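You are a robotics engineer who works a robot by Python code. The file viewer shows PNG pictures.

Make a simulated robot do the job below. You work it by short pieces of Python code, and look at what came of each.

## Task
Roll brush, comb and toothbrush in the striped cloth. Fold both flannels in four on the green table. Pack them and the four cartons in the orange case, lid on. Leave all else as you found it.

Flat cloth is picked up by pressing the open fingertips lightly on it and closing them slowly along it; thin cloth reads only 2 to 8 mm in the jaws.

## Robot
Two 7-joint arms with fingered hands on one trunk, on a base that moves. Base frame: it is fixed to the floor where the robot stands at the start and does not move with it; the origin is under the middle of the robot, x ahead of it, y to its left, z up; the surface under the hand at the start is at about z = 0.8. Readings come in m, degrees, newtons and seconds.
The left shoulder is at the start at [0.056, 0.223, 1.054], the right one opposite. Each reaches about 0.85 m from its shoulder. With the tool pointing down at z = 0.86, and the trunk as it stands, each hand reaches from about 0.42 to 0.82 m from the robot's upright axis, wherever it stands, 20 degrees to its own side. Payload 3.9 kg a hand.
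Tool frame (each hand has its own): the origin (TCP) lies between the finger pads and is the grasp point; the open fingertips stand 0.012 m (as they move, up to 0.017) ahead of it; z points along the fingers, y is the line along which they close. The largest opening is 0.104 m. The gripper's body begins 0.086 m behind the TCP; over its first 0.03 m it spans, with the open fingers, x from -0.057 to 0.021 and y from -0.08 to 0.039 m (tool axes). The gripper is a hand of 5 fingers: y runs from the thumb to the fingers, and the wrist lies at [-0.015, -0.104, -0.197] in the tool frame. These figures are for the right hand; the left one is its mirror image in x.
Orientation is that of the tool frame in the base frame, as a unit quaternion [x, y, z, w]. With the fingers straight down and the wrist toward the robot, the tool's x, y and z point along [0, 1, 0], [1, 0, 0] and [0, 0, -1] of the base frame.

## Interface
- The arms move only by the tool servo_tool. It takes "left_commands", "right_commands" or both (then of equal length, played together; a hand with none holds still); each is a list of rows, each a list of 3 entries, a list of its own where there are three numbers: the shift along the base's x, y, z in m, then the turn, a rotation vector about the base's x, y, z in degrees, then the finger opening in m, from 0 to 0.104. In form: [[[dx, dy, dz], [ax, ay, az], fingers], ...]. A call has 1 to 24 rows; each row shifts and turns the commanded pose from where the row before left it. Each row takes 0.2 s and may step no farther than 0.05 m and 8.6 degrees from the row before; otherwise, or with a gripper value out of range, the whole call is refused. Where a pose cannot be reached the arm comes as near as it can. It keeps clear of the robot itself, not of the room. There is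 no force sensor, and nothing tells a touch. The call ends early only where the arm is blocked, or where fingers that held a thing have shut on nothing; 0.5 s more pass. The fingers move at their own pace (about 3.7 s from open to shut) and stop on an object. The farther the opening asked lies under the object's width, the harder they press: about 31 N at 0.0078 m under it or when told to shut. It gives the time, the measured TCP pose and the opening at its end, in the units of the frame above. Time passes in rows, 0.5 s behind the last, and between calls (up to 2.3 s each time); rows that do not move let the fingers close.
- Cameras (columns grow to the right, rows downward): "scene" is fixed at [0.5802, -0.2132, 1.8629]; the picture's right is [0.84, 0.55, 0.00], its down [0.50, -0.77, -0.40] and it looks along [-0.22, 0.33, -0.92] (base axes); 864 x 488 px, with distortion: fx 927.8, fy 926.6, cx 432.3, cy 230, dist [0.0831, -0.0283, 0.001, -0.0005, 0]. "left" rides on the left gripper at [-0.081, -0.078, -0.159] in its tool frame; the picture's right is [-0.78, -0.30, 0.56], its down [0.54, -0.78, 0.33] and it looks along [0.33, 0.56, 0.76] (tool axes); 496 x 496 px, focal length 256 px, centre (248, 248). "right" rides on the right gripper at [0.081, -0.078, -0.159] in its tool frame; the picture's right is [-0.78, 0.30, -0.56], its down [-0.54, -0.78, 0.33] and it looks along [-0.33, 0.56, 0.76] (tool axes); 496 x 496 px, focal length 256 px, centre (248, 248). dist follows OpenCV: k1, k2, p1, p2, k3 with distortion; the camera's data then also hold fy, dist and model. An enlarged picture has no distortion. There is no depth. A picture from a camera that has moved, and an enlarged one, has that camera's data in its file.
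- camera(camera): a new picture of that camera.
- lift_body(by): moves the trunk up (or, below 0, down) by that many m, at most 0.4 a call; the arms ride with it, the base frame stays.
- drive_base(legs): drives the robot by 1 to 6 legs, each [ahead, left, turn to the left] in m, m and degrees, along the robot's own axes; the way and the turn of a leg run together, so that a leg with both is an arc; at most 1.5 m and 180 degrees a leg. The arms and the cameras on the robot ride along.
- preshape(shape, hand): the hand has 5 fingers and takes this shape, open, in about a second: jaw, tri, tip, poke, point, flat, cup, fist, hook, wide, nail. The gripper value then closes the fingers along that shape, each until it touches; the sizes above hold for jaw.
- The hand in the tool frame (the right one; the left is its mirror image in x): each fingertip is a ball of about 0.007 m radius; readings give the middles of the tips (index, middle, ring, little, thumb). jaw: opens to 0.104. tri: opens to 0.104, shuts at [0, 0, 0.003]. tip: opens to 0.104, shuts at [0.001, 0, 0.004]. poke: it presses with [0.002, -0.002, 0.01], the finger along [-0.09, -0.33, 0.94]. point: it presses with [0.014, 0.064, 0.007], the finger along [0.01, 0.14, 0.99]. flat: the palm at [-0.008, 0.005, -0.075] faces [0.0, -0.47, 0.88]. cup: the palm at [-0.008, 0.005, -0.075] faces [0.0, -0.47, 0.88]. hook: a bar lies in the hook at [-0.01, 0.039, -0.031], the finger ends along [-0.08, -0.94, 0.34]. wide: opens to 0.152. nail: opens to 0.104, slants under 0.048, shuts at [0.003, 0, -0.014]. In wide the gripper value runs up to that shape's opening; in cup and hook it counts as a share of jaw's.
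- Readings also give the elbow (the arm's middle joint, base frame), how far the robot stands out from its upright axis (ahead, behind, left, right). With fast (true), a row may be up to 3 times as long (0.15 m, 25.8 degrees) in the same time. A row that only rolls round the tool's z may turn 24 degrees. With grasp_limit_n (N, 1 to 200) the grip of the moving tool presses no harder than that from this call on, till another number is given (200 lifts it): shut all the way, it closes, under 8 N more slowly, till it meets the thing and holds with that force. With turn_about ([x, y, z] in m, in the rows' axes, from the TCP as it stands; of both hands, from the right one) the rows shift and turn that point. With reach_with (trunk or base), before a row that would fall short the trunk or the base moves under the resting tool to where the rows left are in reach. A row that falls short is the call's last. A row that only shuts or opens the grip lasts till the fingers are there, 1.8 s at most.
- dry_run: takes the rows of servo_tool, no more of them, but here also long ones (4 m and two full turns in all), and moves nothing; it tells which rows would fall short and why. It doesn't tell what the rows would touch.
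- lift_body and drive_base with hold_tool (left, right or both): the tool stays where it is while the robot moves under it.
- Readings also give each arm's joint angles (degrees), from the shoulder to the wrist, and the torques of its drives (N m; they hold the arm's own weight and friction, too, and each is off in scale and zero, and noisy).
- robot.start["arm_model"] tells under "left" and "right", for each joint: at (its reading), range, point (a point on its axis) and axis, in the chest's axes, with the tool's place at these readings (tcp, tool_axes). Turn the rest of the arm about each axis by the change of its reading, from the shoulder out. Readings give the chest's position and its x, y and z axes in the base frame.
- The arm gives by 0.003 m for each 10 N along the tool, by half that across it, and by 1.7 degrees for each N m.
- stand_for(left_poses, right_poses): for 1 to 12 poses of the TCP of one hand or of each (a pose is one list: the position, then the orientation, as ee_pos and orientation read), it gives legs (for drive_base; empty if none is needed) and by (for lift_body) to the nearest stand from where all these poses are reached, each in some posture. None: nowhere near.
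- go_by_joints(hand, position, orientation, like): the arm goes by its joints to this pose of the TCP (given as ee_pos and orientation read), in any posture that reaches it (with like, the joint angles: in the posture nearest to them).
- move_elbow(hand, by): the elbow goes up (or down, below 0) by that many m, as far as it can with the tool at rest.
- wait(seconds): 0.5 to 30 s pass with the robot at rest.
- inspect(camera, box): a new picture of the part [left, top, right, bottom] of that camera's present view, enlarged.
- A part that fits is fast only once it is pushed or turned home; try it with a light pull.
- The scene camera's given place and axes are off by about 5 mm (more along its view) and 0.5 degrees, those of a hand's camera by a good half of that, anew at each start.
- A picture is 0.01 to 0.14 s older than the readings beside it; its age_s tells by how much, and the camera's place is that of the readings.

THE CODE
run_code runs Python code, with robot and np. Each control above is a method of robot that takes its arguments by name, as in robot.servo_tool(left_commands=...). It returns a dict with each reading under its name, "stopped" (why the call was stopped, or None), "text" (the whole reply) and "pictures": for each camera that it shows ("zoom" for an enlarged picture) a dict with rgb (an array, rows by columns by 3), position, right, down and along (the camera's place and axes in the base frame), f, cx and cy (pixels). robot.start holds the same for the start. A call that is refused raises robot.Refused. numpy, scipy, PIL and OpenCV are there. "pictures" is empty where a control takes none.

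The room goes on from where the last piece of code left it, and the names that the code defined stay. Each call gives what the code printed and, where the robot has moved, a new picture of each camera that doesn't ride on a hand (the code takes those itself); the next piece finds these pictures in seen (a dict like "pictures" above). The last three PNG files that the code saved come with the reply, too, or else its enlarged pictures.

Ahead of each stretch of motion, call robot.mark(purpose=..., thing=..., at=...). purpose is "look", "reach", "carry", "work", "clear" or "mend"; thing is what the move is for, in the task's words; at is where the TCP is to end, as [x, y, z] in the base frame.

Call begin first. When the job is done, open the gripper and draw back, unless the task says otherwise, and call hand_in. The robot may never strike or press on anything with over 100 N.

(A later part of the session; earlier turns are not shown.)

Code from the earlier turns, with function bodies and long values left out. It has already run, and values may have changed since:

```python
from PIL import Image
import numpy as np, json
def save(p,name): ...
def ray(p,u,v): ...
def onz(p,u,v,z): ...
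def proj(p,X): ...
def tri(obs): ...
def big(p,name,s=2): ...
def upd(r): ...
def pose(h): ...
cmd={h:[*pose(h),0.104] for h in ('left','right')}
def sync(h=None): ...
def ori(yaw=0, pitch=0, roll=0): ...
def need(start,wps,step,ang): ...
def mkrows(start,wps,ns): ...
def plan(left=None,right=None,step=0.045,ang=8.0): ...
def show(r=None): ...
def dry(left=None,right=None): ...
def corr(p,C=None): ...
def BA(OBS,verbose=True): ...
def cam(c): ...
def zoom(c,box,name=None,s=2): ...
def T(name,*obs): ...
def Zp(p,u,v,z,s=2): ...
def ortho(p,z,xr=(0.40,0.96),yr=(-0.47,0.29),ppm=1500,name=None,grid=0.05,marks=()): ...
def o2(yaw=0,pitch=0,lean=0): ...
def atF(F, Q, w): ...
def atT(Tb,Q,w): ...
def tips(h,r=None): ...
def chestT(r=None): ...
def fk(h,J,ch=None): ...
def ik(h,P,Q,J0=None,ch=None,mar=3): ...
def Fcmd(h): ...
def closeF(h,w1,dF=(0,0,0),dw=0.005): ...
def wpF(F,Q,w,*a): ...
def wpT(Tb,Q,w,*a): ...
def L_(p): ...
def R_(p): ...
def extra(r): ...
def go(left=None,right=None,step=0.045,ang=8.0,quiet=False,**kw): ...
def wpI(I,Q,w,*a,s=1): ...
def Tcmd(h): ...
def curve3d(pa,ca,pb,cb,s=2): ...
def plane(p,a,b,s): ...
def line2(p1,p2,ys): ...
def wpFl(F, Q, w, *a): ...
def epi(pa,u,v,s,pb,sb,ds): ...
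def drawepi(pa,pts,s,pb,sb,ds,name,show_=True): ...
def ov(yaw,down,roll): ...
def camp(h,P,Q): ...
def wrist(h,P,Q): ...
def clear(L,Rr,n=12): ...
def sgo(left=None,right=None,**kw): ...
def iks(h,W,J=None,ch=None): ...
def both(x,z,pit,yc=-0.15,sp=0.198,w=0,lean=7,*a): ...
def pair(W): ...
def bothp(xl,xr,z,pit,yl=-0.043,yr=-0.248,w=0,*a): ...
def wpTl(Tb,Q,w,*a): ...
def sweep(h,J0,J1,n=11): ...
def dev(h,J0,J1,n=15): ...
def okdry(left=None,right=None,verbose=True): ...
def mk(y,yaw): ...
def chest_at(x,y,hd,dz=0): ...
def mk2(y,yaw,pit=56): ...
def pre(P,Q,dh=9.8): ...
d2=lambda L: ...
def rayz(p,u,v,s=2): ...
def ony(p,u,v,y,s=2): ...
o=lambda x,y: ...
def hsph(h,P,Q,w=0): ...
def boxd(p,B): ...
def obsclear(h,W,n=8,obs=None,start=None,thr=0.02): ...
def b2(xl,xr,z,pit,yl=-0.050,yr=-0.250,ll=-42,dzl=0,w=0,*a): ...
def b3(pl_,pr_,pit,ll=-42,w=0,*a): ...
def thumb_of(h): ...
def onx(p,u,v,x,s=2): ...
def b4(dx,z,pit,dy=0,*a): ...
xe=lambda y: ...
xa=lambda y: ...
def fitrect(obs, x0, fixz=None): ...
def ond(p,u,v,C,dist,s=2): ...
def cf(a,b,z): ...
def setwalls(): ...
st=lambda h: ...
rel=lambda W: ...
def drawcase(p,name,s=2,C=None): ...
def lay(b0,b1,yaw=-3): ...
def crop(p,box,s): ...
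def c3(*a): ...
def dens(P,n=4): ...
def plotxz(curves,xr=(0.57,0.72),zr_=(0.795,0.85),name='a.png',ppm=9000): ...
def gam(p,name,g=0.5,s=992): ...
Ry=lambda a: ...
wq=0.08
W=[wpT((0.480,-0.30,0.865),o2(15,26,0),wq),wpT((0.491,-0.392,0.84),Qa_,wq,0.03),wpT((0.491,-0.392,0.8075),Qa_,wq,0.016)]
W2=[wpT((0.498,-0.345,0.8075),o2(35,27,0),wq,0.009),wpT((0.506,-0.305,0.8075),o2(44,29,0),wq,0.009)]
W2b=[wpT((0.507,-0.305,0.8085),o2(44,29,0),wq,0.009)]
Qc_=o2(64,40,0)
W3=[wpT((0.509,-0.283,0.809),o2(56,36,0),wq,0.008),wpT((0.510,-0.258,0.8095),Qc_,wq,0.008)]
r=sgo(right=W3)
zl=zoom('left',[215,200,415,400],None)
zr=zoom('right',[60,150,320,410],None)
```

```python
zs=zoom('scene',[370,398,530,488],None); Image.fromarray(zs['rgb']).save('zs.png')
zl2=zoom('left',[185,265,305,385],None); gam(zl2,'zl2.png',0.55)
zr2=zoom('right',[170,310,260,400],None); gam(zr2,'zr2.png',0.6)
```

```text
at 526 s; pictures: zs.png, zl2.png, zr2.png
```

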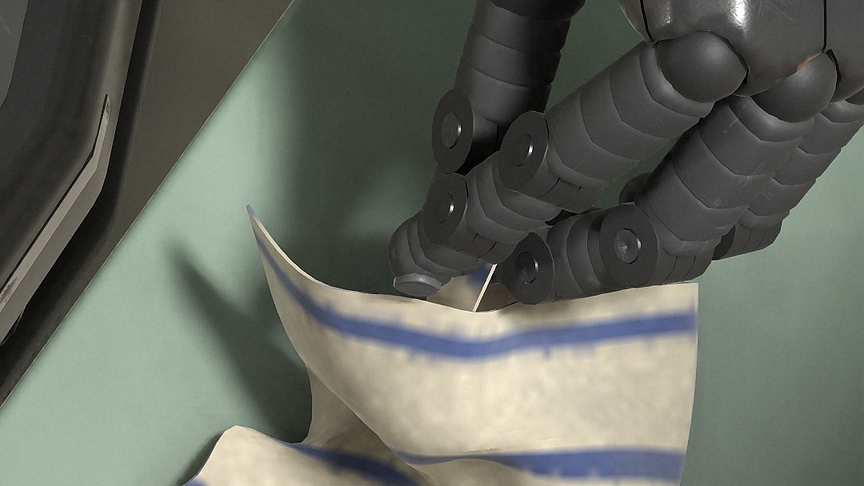

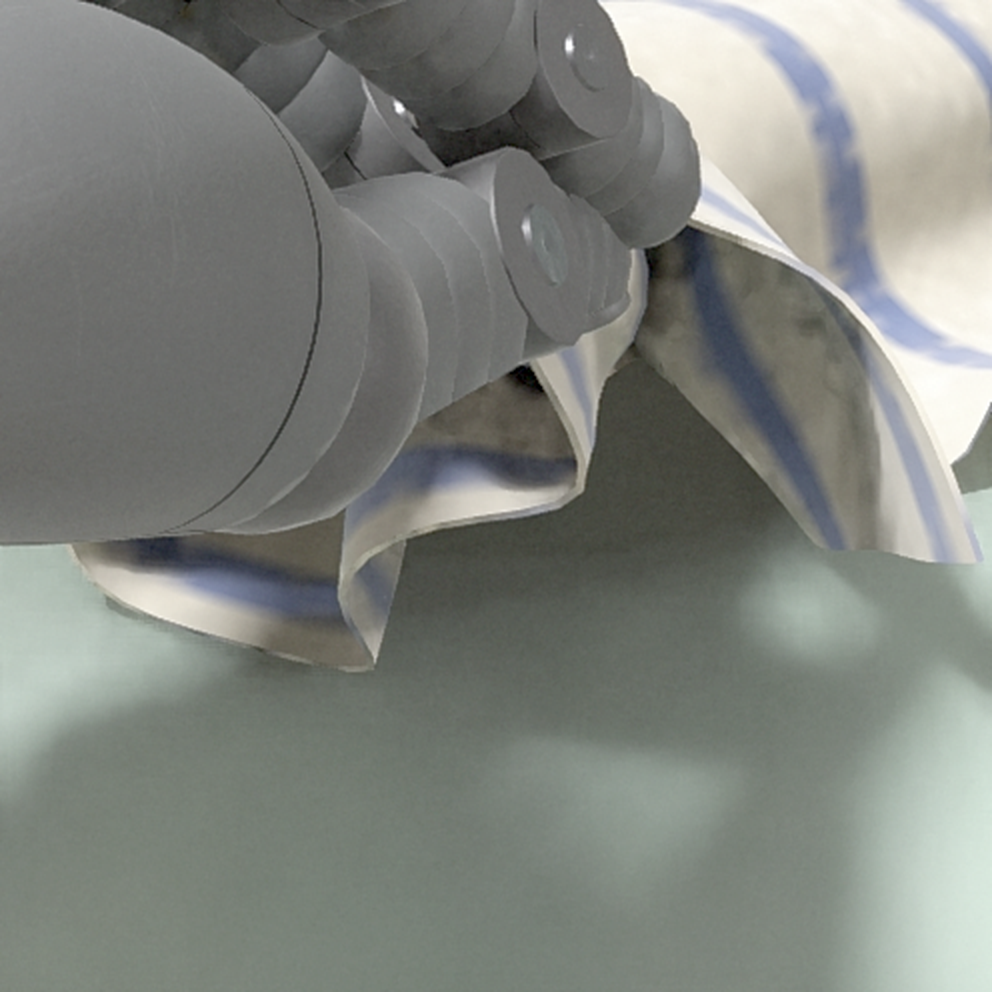

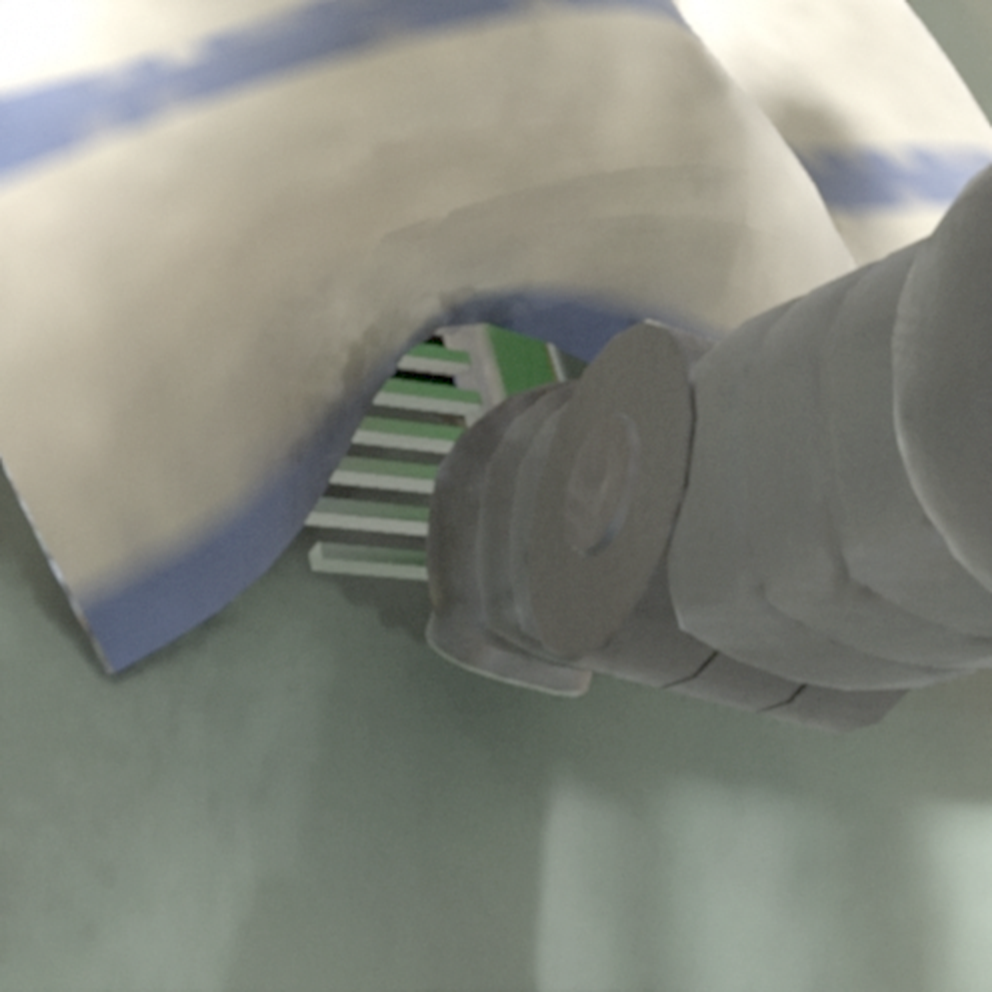

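```python
PL,QL_,_=cmd['left']; zL=QL_.apply([0,0,1]); print(zL,QL_.apply([0,1,0]),QL_.apply([1,0,0]))
L=[(PL,QL_,0.018,0.045,3),(PL+[-0.004,0.022,0.003],QL_,0.026,0.012),(PL+[-0.028,0.045,0.005],QL_,0.03,0.016)]
Rr=[wpT((0.508,-0.285,0.811),Qc_,wq,0.012),wpT((0.506,-0.295,0.835),o2(58,36,0),wq,0.02),wpT((0.495,-0.295,0.86),o2(48,30,0),0.06,0.02)]
obsclear('left',L,thr=0.05)
robot.mark(purpose='mend',thing='striped cloth',at=[0.46,-0.04,0.84])
sgo(left=L,right=Rr)
pl=cam('left'); big(pl,'l.png'); zr=zoom('right',[40,150,320,430],None); gam(zr,'zr.png',0.8)
zs=zoom('scene',[370,398,530,488],None); Image.fromarray(zs['rgb']).save('zs.png')
```

```text
[-0.1274 -0.7488 -0.6505] [ 0.7967 -0.4679  0.3826] [ 0.5908  0.4695 -0.6562]
left {'table': (0.0361, 't_l', np.float64(0.14)), 'WIPES': (0.0333, 'hypo', np.float64(2.57))}
left [ 0.4743 -0.0039  0.8638] err mm [-1.7  1.1  0.8] deg [ 0.1 -0.3 -0.1] w 0.03 J [48.3, 54.8, -77.3, 111.3, 123.9, -9.5, -25.7] elb [0.254, 0.438, 1.022]
right [ 0.5132 -0.2717  0.8825] err mm [-2.2  0.6  1.4] deg [ 0.2 -0.3  0.1] w 0.0608 J [63.4, 79.3, -89.1, 115.2, -19.9, 8.3, 88.6] elb [0.171, -0.582, 1.123]
t 528.3 base [0.0787, -0.042, 0.1] chest [0.0633, -0.0411, 1.1633]
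at 528 s; pictures: scene, l.png, zr.png, zs.png
```

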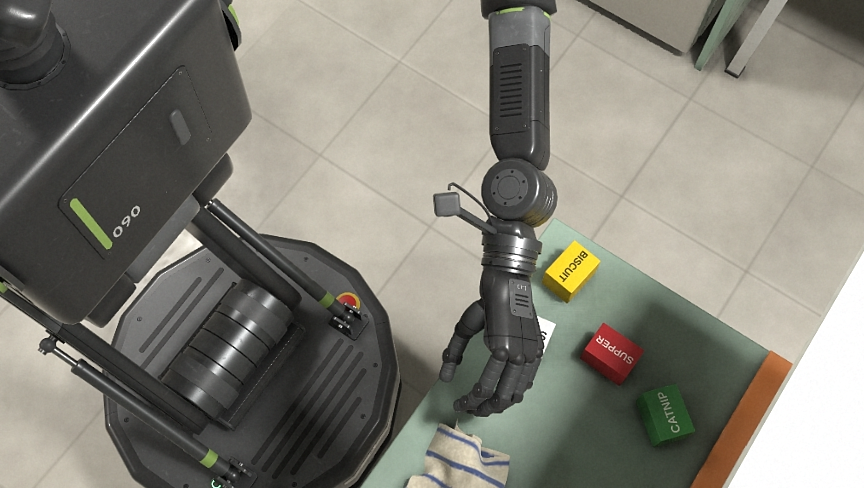

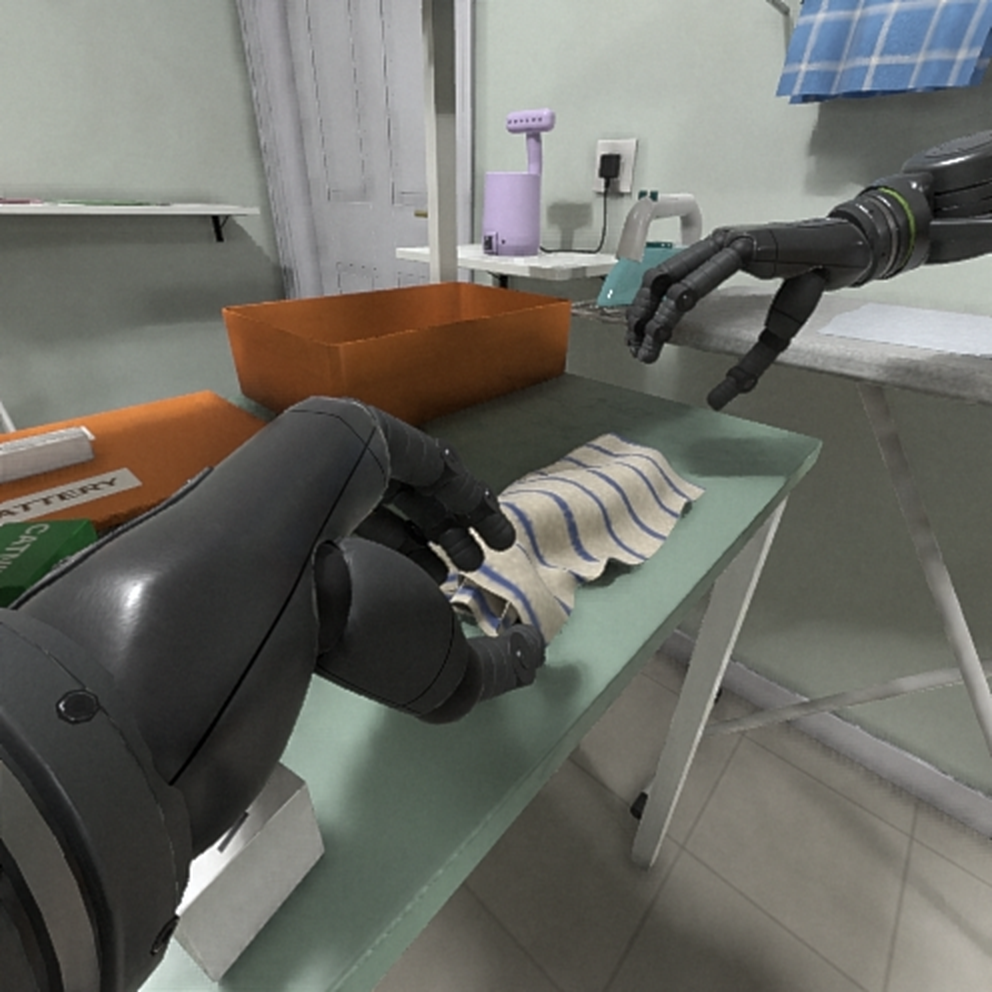

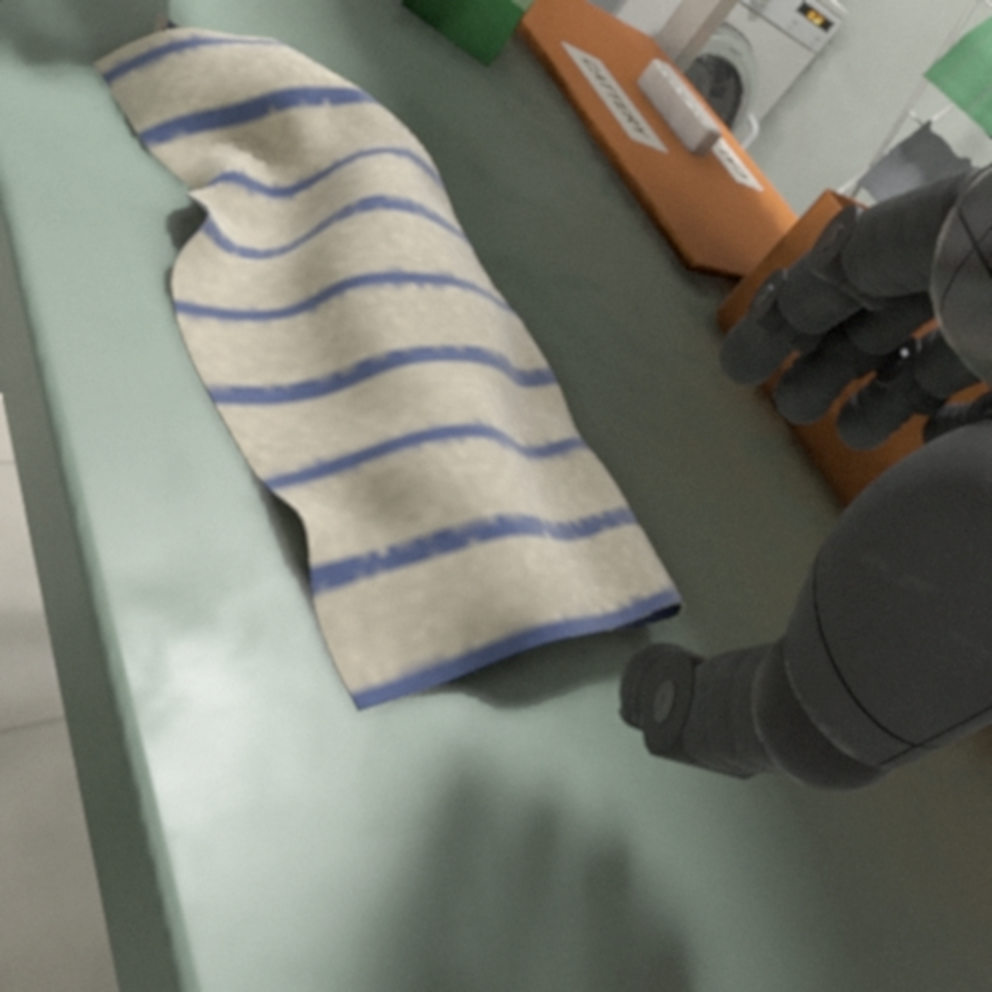

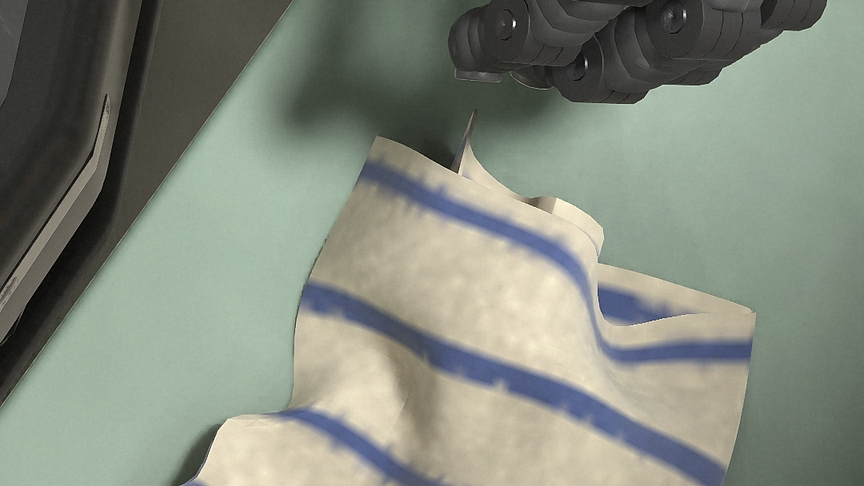

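```python
zl=zoom('left',[215,200,365,350],None); gam(zl,'zl.png',0.8)
ortho(zr,0.803,xr=(0.42,0.60),yr=(-0.30,0.02),ppm=3000,name='o.png',grid=0.02);
```

```text
at 528 s; pictures: zl.png, o.png
```

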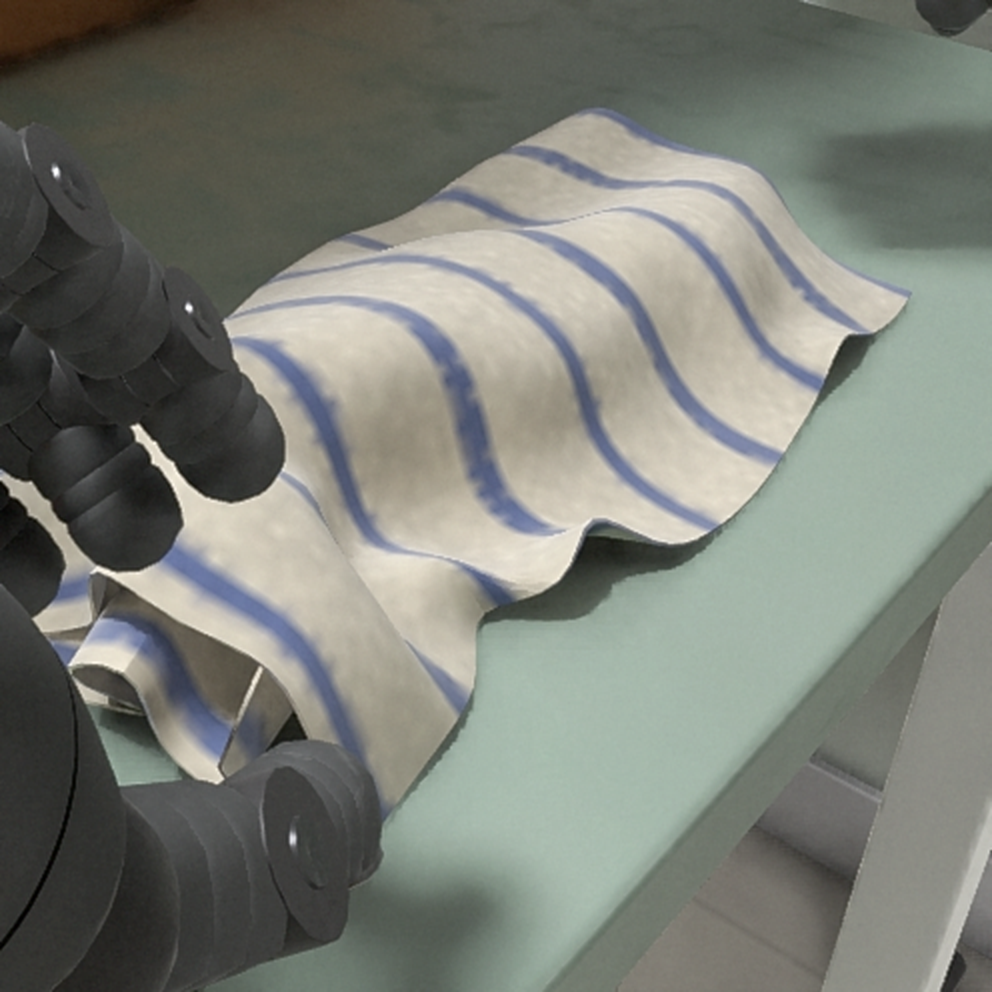

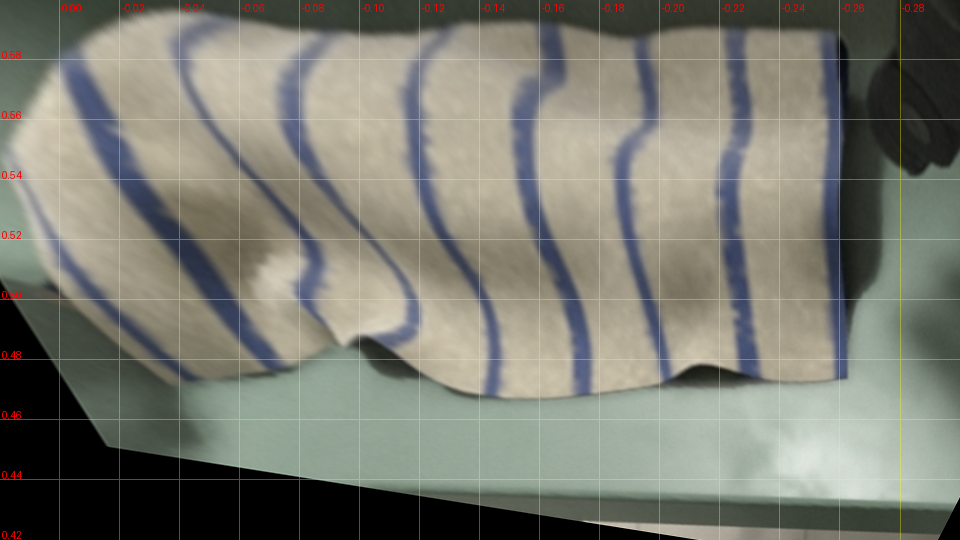

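```python
Qe=o2(12,40,3); we=0.076
Wa=[wpF((0.495,-0.19,0.885),o2(25,35,2),we),wpF((0.484,-0.157,0.835),Qe,we,0.025)]
Wb=[wpF((0.484,-0.157,0.8075),Qe,we,0.012),wpF((0.441,-0.157,0.8075),Qe,we,0.011)]
Wc=[wpF((0.440,-0.157,0.8078),Qe,w) for w in (0.062,0.048,0.034,0.022)]+[wpF((0.4395,-0.157,0.8105),Qe,0.012),wpF((0.439,-0.157,0.8135),Qe,0.004)]
Wd=[((0.455,-0.157,0.86),o2(10,30,2),0),((0.51,-0.157,0.905),o2(8,15,1),0),((0.57,-0.157,0.91),o2(5,0,0),0),((0.63,-0.157,0.885),o2(3,-12,0),0)]
iks('right',Wa+Wb+Wc[-1:]+Wd); obsclear('right',Wa+Wb+Wc+Wd,thr=0.04); clear(None,Wa+Wb+Wc+Wd); print(okdry(right=Wa+Wb+Wc+Wd))
```

```text
right [ 0.46  -0.207  0.862] [ 46.  72. -89. 135. -37. -42. 100.] 0.0 0.0 elb [ 0.18 -0.57  1.07] wr [ 0.29 -0.31  0.96]
right [ 0.448 -0.165  0.809] [ 32.  54. -91. 129. -51. -66. 101.] 0.0 0.0 elb [ 0.2  -0.52  0.98] wr [ 0.25 -0.23  0.89]
right [ 0.448 -0.165  0.782] [ 31.  52. -91. 123. -55. -65. 105.] 0.0 0.0 elb [ 0.2  -0.51  0.97] wr [ 0.25 -0.23  0.86]
right [ 0.405 -0.165  0.782] [ 26.  53. -94. 127. -61. -69. 105.] 0.0 0.0 elb [ 0.18 -0.52  0.97] wr [ 0.21 -0.23  0.86]
right [ 0.43  -0.159  0.811] [ 31.  53. -92. 130. -54. -68. 100.] 0.0 0.0 elb [ 0.2  -0.52  0.97] wr [ 0.23 -0.23  0.89]
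right [ 0.455 -0.157  0.86 ] [ 43.  52. -86. 139. -24. -76.  86.] 0.0 0.0 elb [ 0.24 -0.51  1.  ] wr [ 0.27 -0.21  0.98]
right [ 0.51  -0.157  0.905] [ 60.  47. -75. 134.  17. -82.  75.] 0.0 0.0 elb [ 0.3  -0.49  1.04] wr [ 0.36 -0.2   1.07]
right [ 0.57  -0.157  0.91 ] [ 68.  38. -70. 113.  40. -85.  63.] 0.0 0.0 elb [ 0.35 -0.45  1.05] wr [ 0.47 -0.18  1.11]
right [ 0.63  -0.157  0.885] [ 71.  28. -69.  88.  51. -83.  50.] 0.0 0.0 elb [ 0.38 -0.41  1.06] wr [ 0.57 -0.18  1.1 ]
right {'table': (0.0006, 't_m', np.float64(4.0))}
least gap (np.float64(0.128), 'tip', 'tip', 11.18) largest TCP distance 0.264
True
at 528 s; pictures: scene
```

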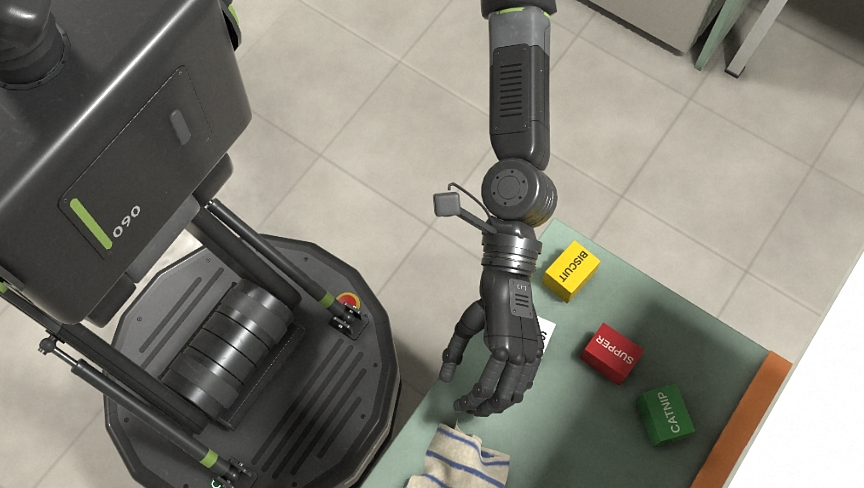

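```python
robot.mark(purpose='mend',thing='striped cloth',at=[0.43,-0.159,0.811])
r=go(right=Wa,quiet=True); print(r['right_elbow'],tips('right')[[0,1,4]])
assert r['right_elbow'][2]>0.965
go(right=Wb); print(tips('right'))
zl=zoom('left',[215,200,415,400],None); gam(zl,'zl.png',0.8); zr=zoom('right',[100,170,340,410],None); gam(zr,'zr.png',0.8)
```

```text
[0.144, -0.512, 0.951] [[ 0.4795 -0.1501  0.8367]
 [ 0.4843 -0.1672  0.8362]
 [ 0.4129 -0.1706  0.778 ]]
Traceback (most recent call last):
  File "code279", line 3, in <module>
    assert r['right_elbow'][2]>0.965
           ^^^^^^^^^^^^^^^^^^^^^^^^^
AssertionError
at 531 s; pictures: scene
```

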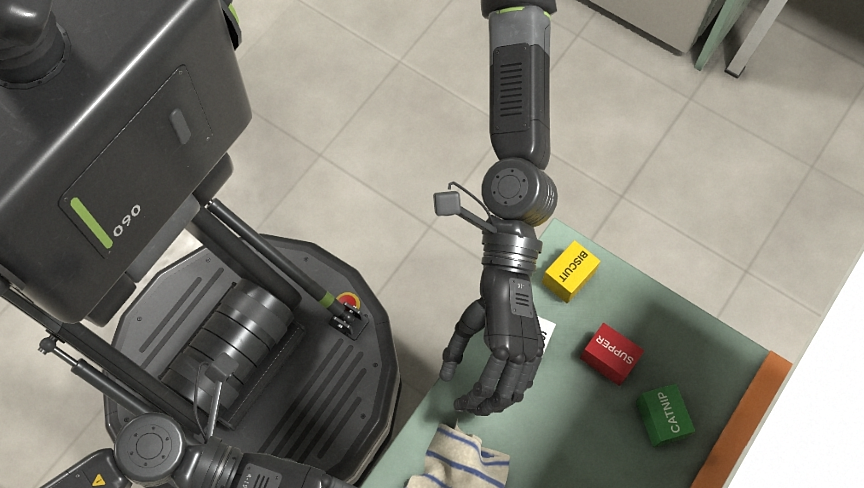

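```python
r=upd(robot.move_elbow(hand='right',by=0.03)); print(r['right_elbow'],r['stopped'],extra(r))
go(right=Wb); print(tips('right'))
zl=zoom('left',[215,200,415,400],None); gam(zl,'zl.png',0.8); zr=zoom('right',[100,170,340,410],None); gam(zr,'zr.png',0.8)
```

```text
[0.199, -0.519, 0.979] None []
left [ 0.4739 -0.0034  0.8639] err mm [-2.1  1.6  0.9] deg [ 0.1 -0.4 -0.1] w 0.03 J [48.7, 54.9, -77.5, 111.5, 123.8, -9.4, -25.4] elb [0.255, 0.438, 1.022]
right [ 0.4033 -0.1648  0.783 ] err mm [-1.5  0.1  1.4] deg [ 0.1 -0.2  0.3] w 0.0775 J [24.8, 54.1, -92.8, 127.7, -61.8, -68.3, 104.9] elb [0.178, -0.518, 0.968]
t 533.5 base [0.0787, -0.042, 0.1] chest [0.063, -0.0404, 1.1623]
[[ 0.4375 -0.1507  0.8094]
 [ 0.4423 -0.1678  0.8089]
 [ 0.4446 -0.184   0.8103]
 [ 0.4394 -0.2008  0.8194]
 [ 0.3709 -0.1712  0.7507]]
at 534 s; pictures: scene, zl.png, zr.png
```

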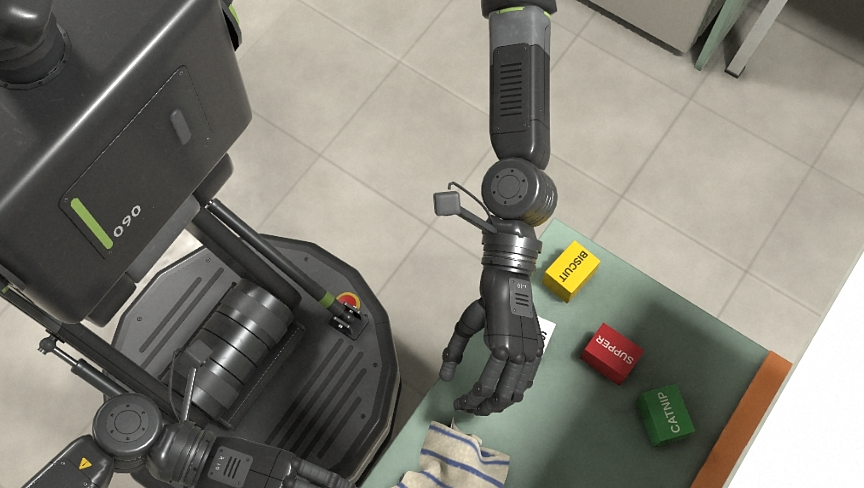

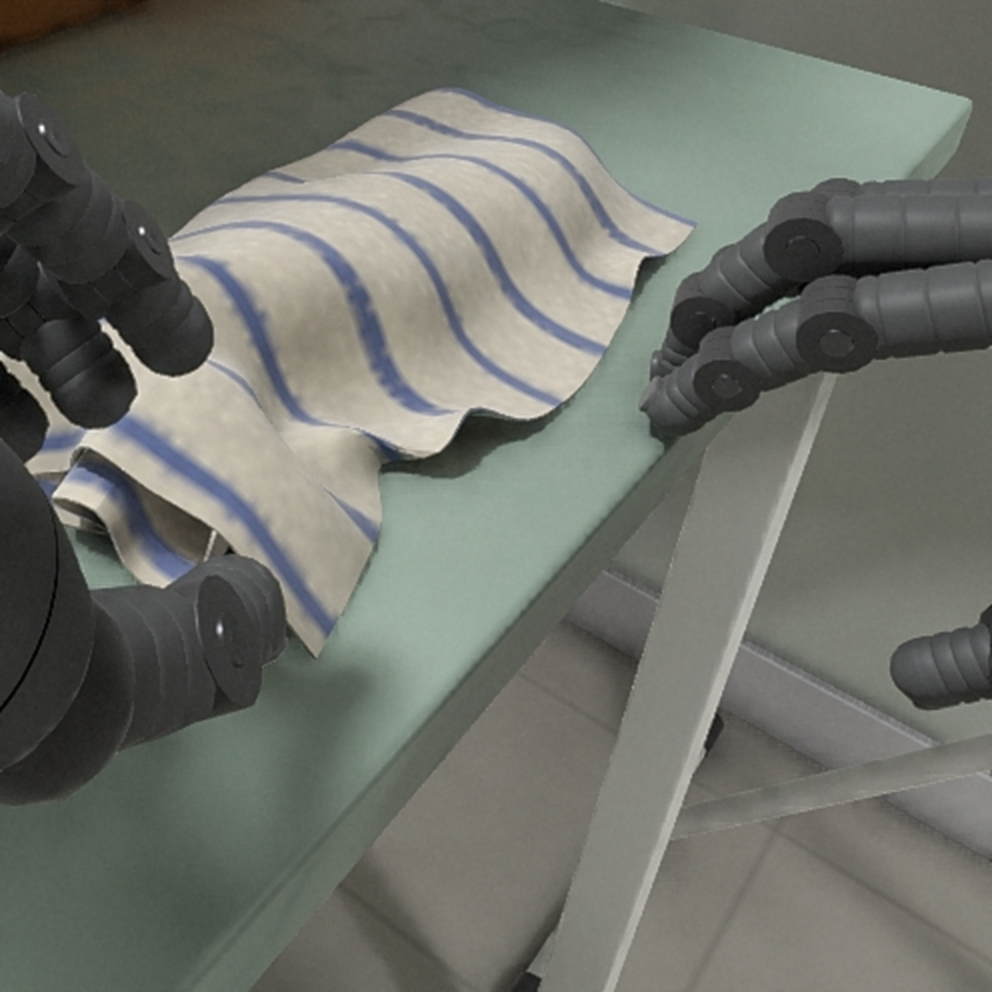

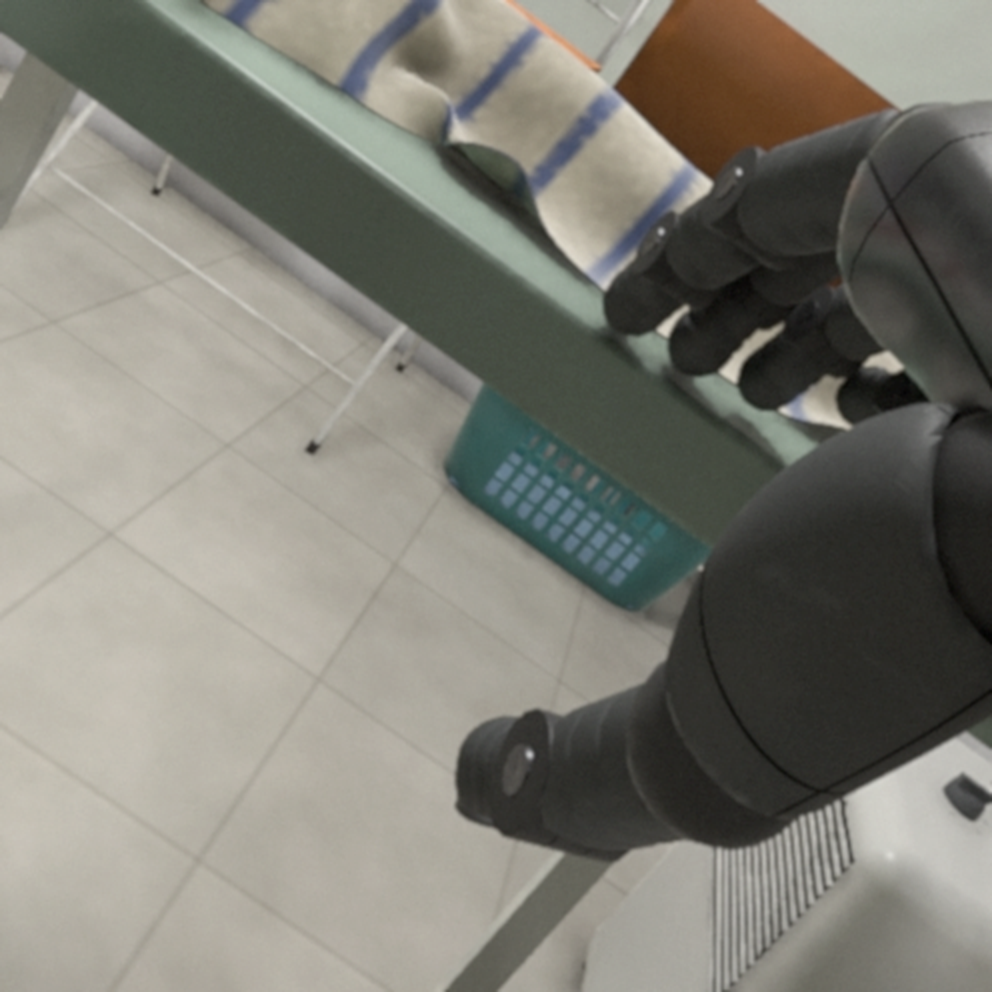

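```python
Wb=[wpF((0.46,-0.157,0.822),Qe,we,0.03),wpF((0.483,-0.157,0.818),Qe,we,0.03),wpF((0.483,-0.157,0.805),Qe,we,0.007),wpF((0.441,-0.157,0.805),Qe,we,0.011)]
go(right=Wb); print(tips('right'))
zl=zoom('left',[215,200,415,400],None); gam(zl,'zl.png',0.8); zr=zoom('right',[100,170,340,410],None); gam(zr,'zr.png',0.8)
```

```text
left [ 0.4738 -0.0034  0.8639] err mm [-2.2  1.6  0.9] deg [ 0.1 -0.4 -0.1] w 0.03 J [48.4, 54.8, -77.3, 111.3, 123.9, -9.5, -25.6] elb [0.255, 0.438, 1.022]
right [ 0.4032 -0.1648  0.7811] err mm [-1.6  0.1  2. ] deg [ 0.1 -0.3  0.2] w 0.0771 J [24.0, 53.9, -92.2, 127.0, -62.4, -67.9, 105.2] elb [0.176, -0.517, 0.967]
t 535.7 base [0.0787, -0.042, 0.1] chest [0.0627, -0.0404, 1.1631]
[[ 0.4373 -0.1507  0.8075]
 [ 0.4436 -0.1669  0.8074]
 [ 0.4444 -0.184   0.8085]
 [ 0.4392 -0.2008  0.8175]
 [ 0.3709 -0.1712  0.7487]]
at 536 s; pictures: scene, zl.png, zr.png
```

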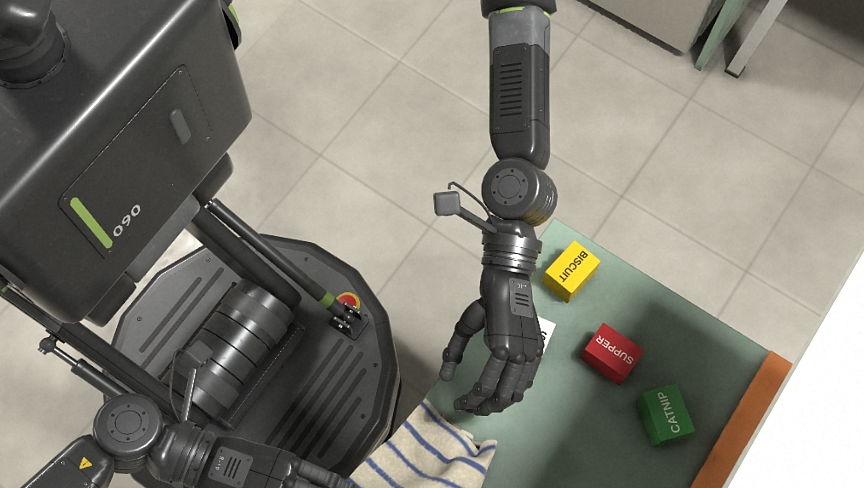

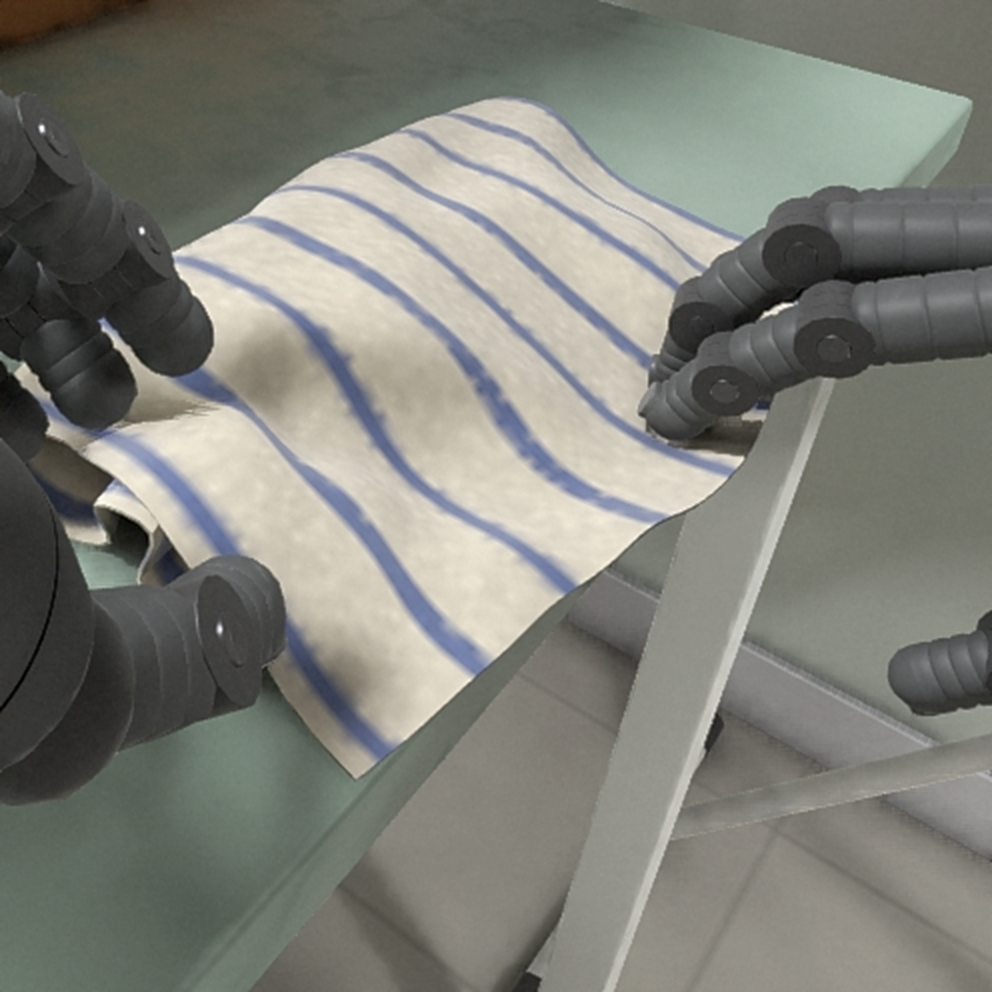

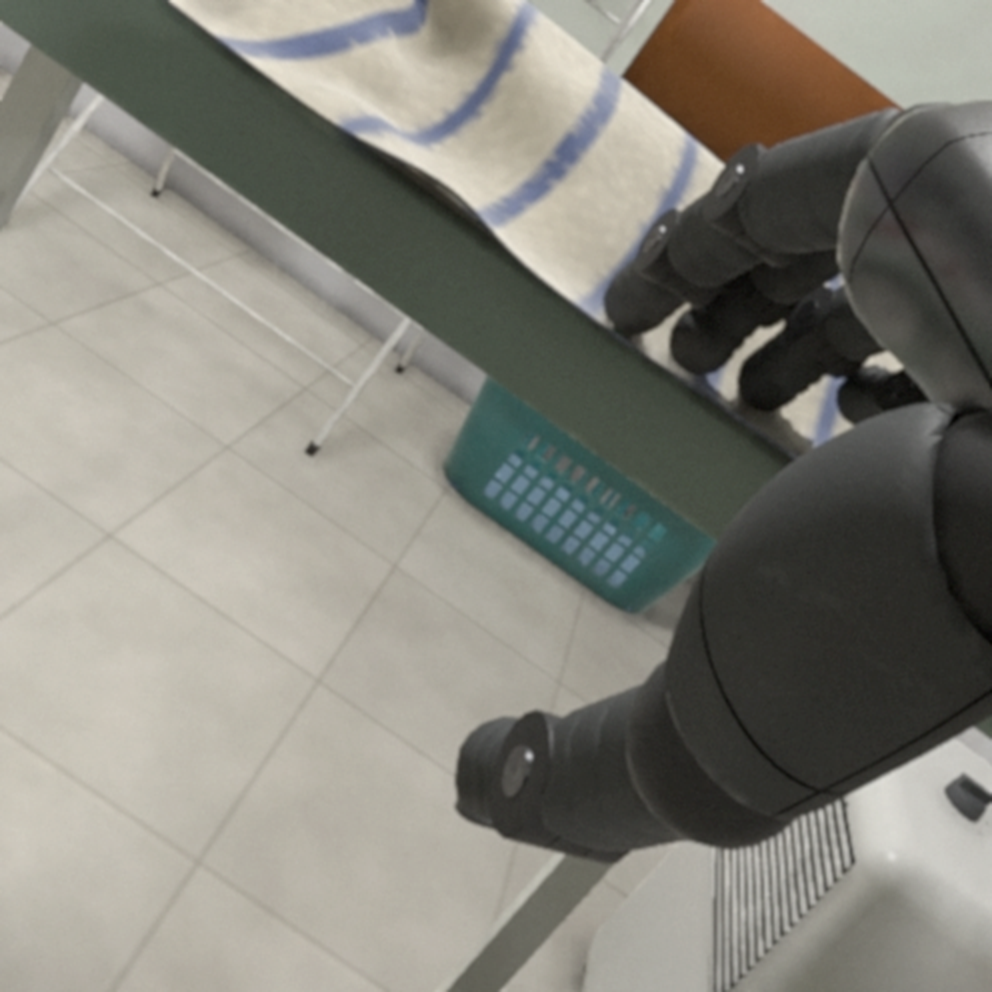

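```python
Wc=[wpF((0.440,-0.157,0.8052),o2(12,p,3),w) for w,p in ((0.064,42),(0.052,44),(0.040,46),(0.029,48),(0.019,50))]
Qe2=o2(12,50,3)
Wc+=[wpF((0.4385,-0.157,0.8065),Qe2,0.011),wpF((0.4375,-0.157,0.8095),Qe2,0.004)]
Wc=[(*w,0.006) for w in Wc]
Wc.append((Wc[-1][0]+Qe2.apply([0,0.002,0]),Qe2,0.0,0.01,2))
obsclear('right',Wc,thr=0.02)
r=sgo(right=Wc,grasp_limit_n=15,quiet=True); print(r['right_width'],r['right_elbow'])
r=sgo(right=[(np.array([0.447,-0.157,0.845]),o2(11,42,2),0,0.012)]); print(tips('right'))
zl=zoom('left',[215,170,415,370],None); gam(zl,'zl.png',0.8); zr=zoom('right',[60,150,340,430],None); gam(zr,'zr.png',0.7)
```

```text
right {'table': (-0.0019, 't_m', np.float64(0.14))}
0.0042 [0.184, -0.51, 0.961]
left [ 0.4741 -0.0034  0.8638] err mm [-1.9  1.6  0.8] deg [ 0.1 -0.4 -0.1] w 0.03 J [48.3, 54.8, -77.3, 111.3, 123.9, -9.5, -25.7] elb [0.254, 0.438, 1.022]
right [ 0.4458 -0.157   0.846 ] err mm [-1.2  0.   1. ] deg [ 0.2 -0.3  0.1] w 0.0 J [30.5, 53.2, -86.9, 134.1, -50.8, -69.8, 95.3] elb [0.201, -0.515, 0.975]
t 539.5 base [0.0787, -0.042, 0.1] chest [0.063, -0.0404, 1.1633]
[[ 0.4499 -0.1497  0.8451]
 [ 0.4514 -0.1672  0.8439]
 [ 0.4537 -0.1824  0.8477]
 [ 0.4513 -0.1995  0.8569]
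 [ 0.4428 -0.157   0.8389]]
at 540 s; pictures: scene, zl.png, zr.png
```

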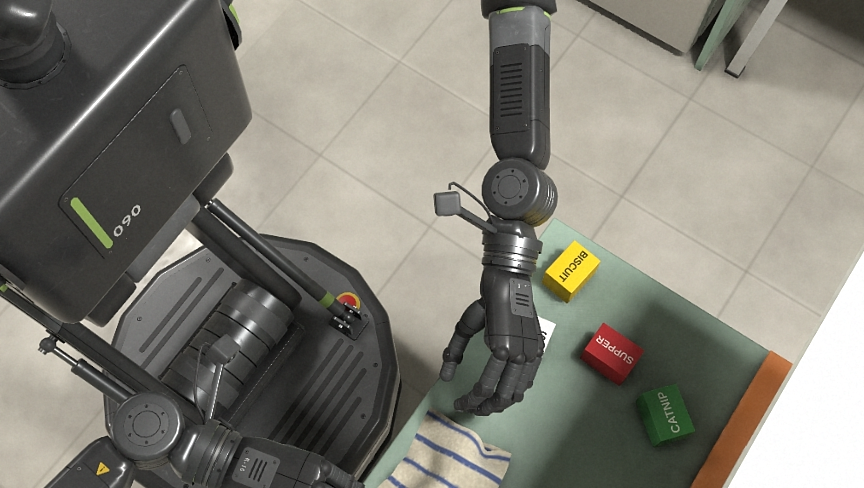

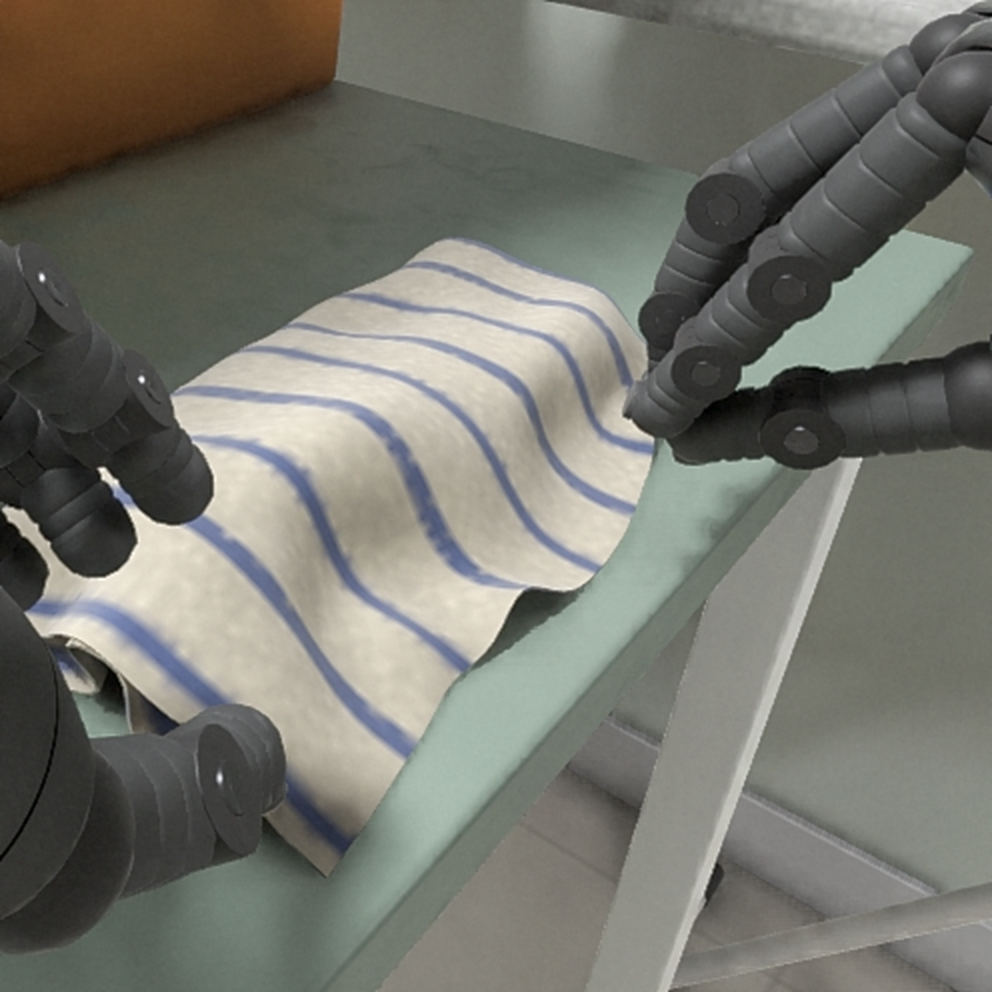

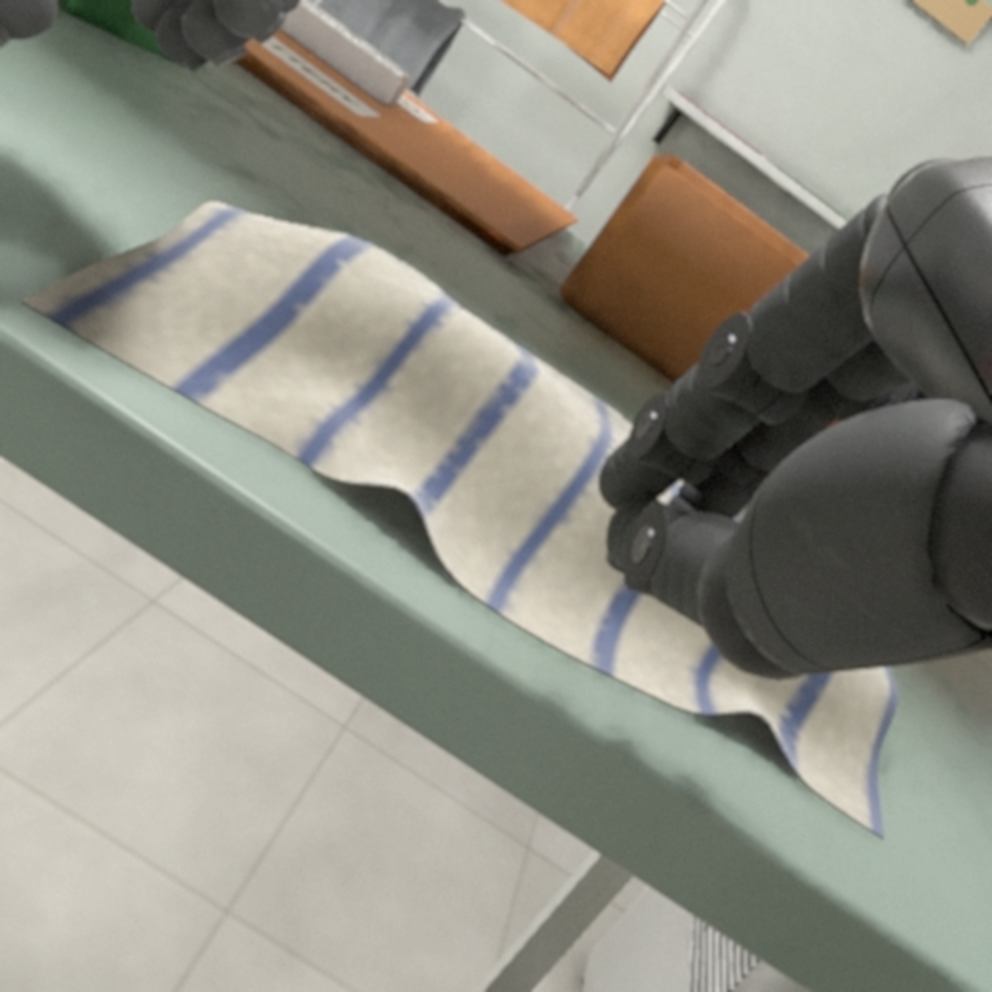

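```python
for u,v in [(495,607),(607,675),(425,510)]: print(Zp(zr,u,v,0.801))
Qe=o2(11,42,3); we=0.062
Wb=[wpF((0.455,-0.157,0.84),Qe,we,0.03,4),wpF((0.473,-0.157,0.82),Qe,we,0.02,3),wpF((0.473,-0.157,0.8045),Qe,we,0.007),wpF((0.439,-0.157,0.8045),Qe,we,0.01)]
Wc=[(*wpF((0.4388,-0.157,0.8045),Qe,w),0.006) for w in (0.052,0.042,0.032,0.023,0.015,0.008,0.003)]
Wc.append((Wc[-1][0]+Qe.apply([0,0.001,0]),Qe,0.0,0.01,2))
obsclear('right',Wb+Wc,thr=0.02); print([np.round(w[0]+w[1].apply([0,-w[2]/2-0.008,0.003]),3) for w in Wb])
r=sgo(right=Wb,quiet=True); print(tips('right')[[0,1,4]])
r=sgo(right=Wc); print(tips('right'))
zl=zoom('left',[290,230,410,350],None); gam(zl,'zl.png',0.8); zr=zoom('right',[140,200,340,400],None); gam(zr,'zr.png',0.7)
```

```text
[ 0.4542 -0.1448  0.801 ]
[ 0.456  -0.1759  0.801 ]
[ 0.4735 -0.1193  0.801 ]
right {'table': (-0.0028, 't_m', np.float64(12.0))}
[array([ 0.398, -0.168,  0.789]), array([ 0.416, -0.168,  0.769]), array([ 0.416, -0.168,  0.754]), array([ 0.382, -0.168,  0.754])]
[[ 0.4362 -0.1516  0.8079]
 [ 0.4413 -0.168   0.8073]
 [ 0.3806 -0.168   0.7557]]
left [ 0.4738 -0.0032  0.864 ] err mm [-2.2  1.8  1. ] deg [ 0.1 -0.4 -0.1] w 0.03 J [48.3, 54.8, -77.3, 111.3, 123.9, -9.5, -25.7] elb [0.254, 0.438, 1.022]
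right [ 0.4289 -0.1584  0.8047] err mm [-1.8  0.4  2.2] deg [-0.2 -0.3  0. ] w 0.0049 J [26.6, 52.4, -89.7, 128.2, -58.7, -68.6, 101.8] elb [0.188, -0.511, 0.965]
t 545.5 base [0.0787, -0.042, 0.1] chest [0.0625, -0.0401, 1.1634]
[[ 0.4364 -0.15    0.8063]
 [ 0.4398 -0.1673  0.8101]
 [ 0.4396 -0.1843  0.8072]
 [ 0.4355 -0.2003  0.8165]
 [ 0.4274 -0.1588  0.8017]]
at 546 s; pictures: scene, zl.png, zr.png
```

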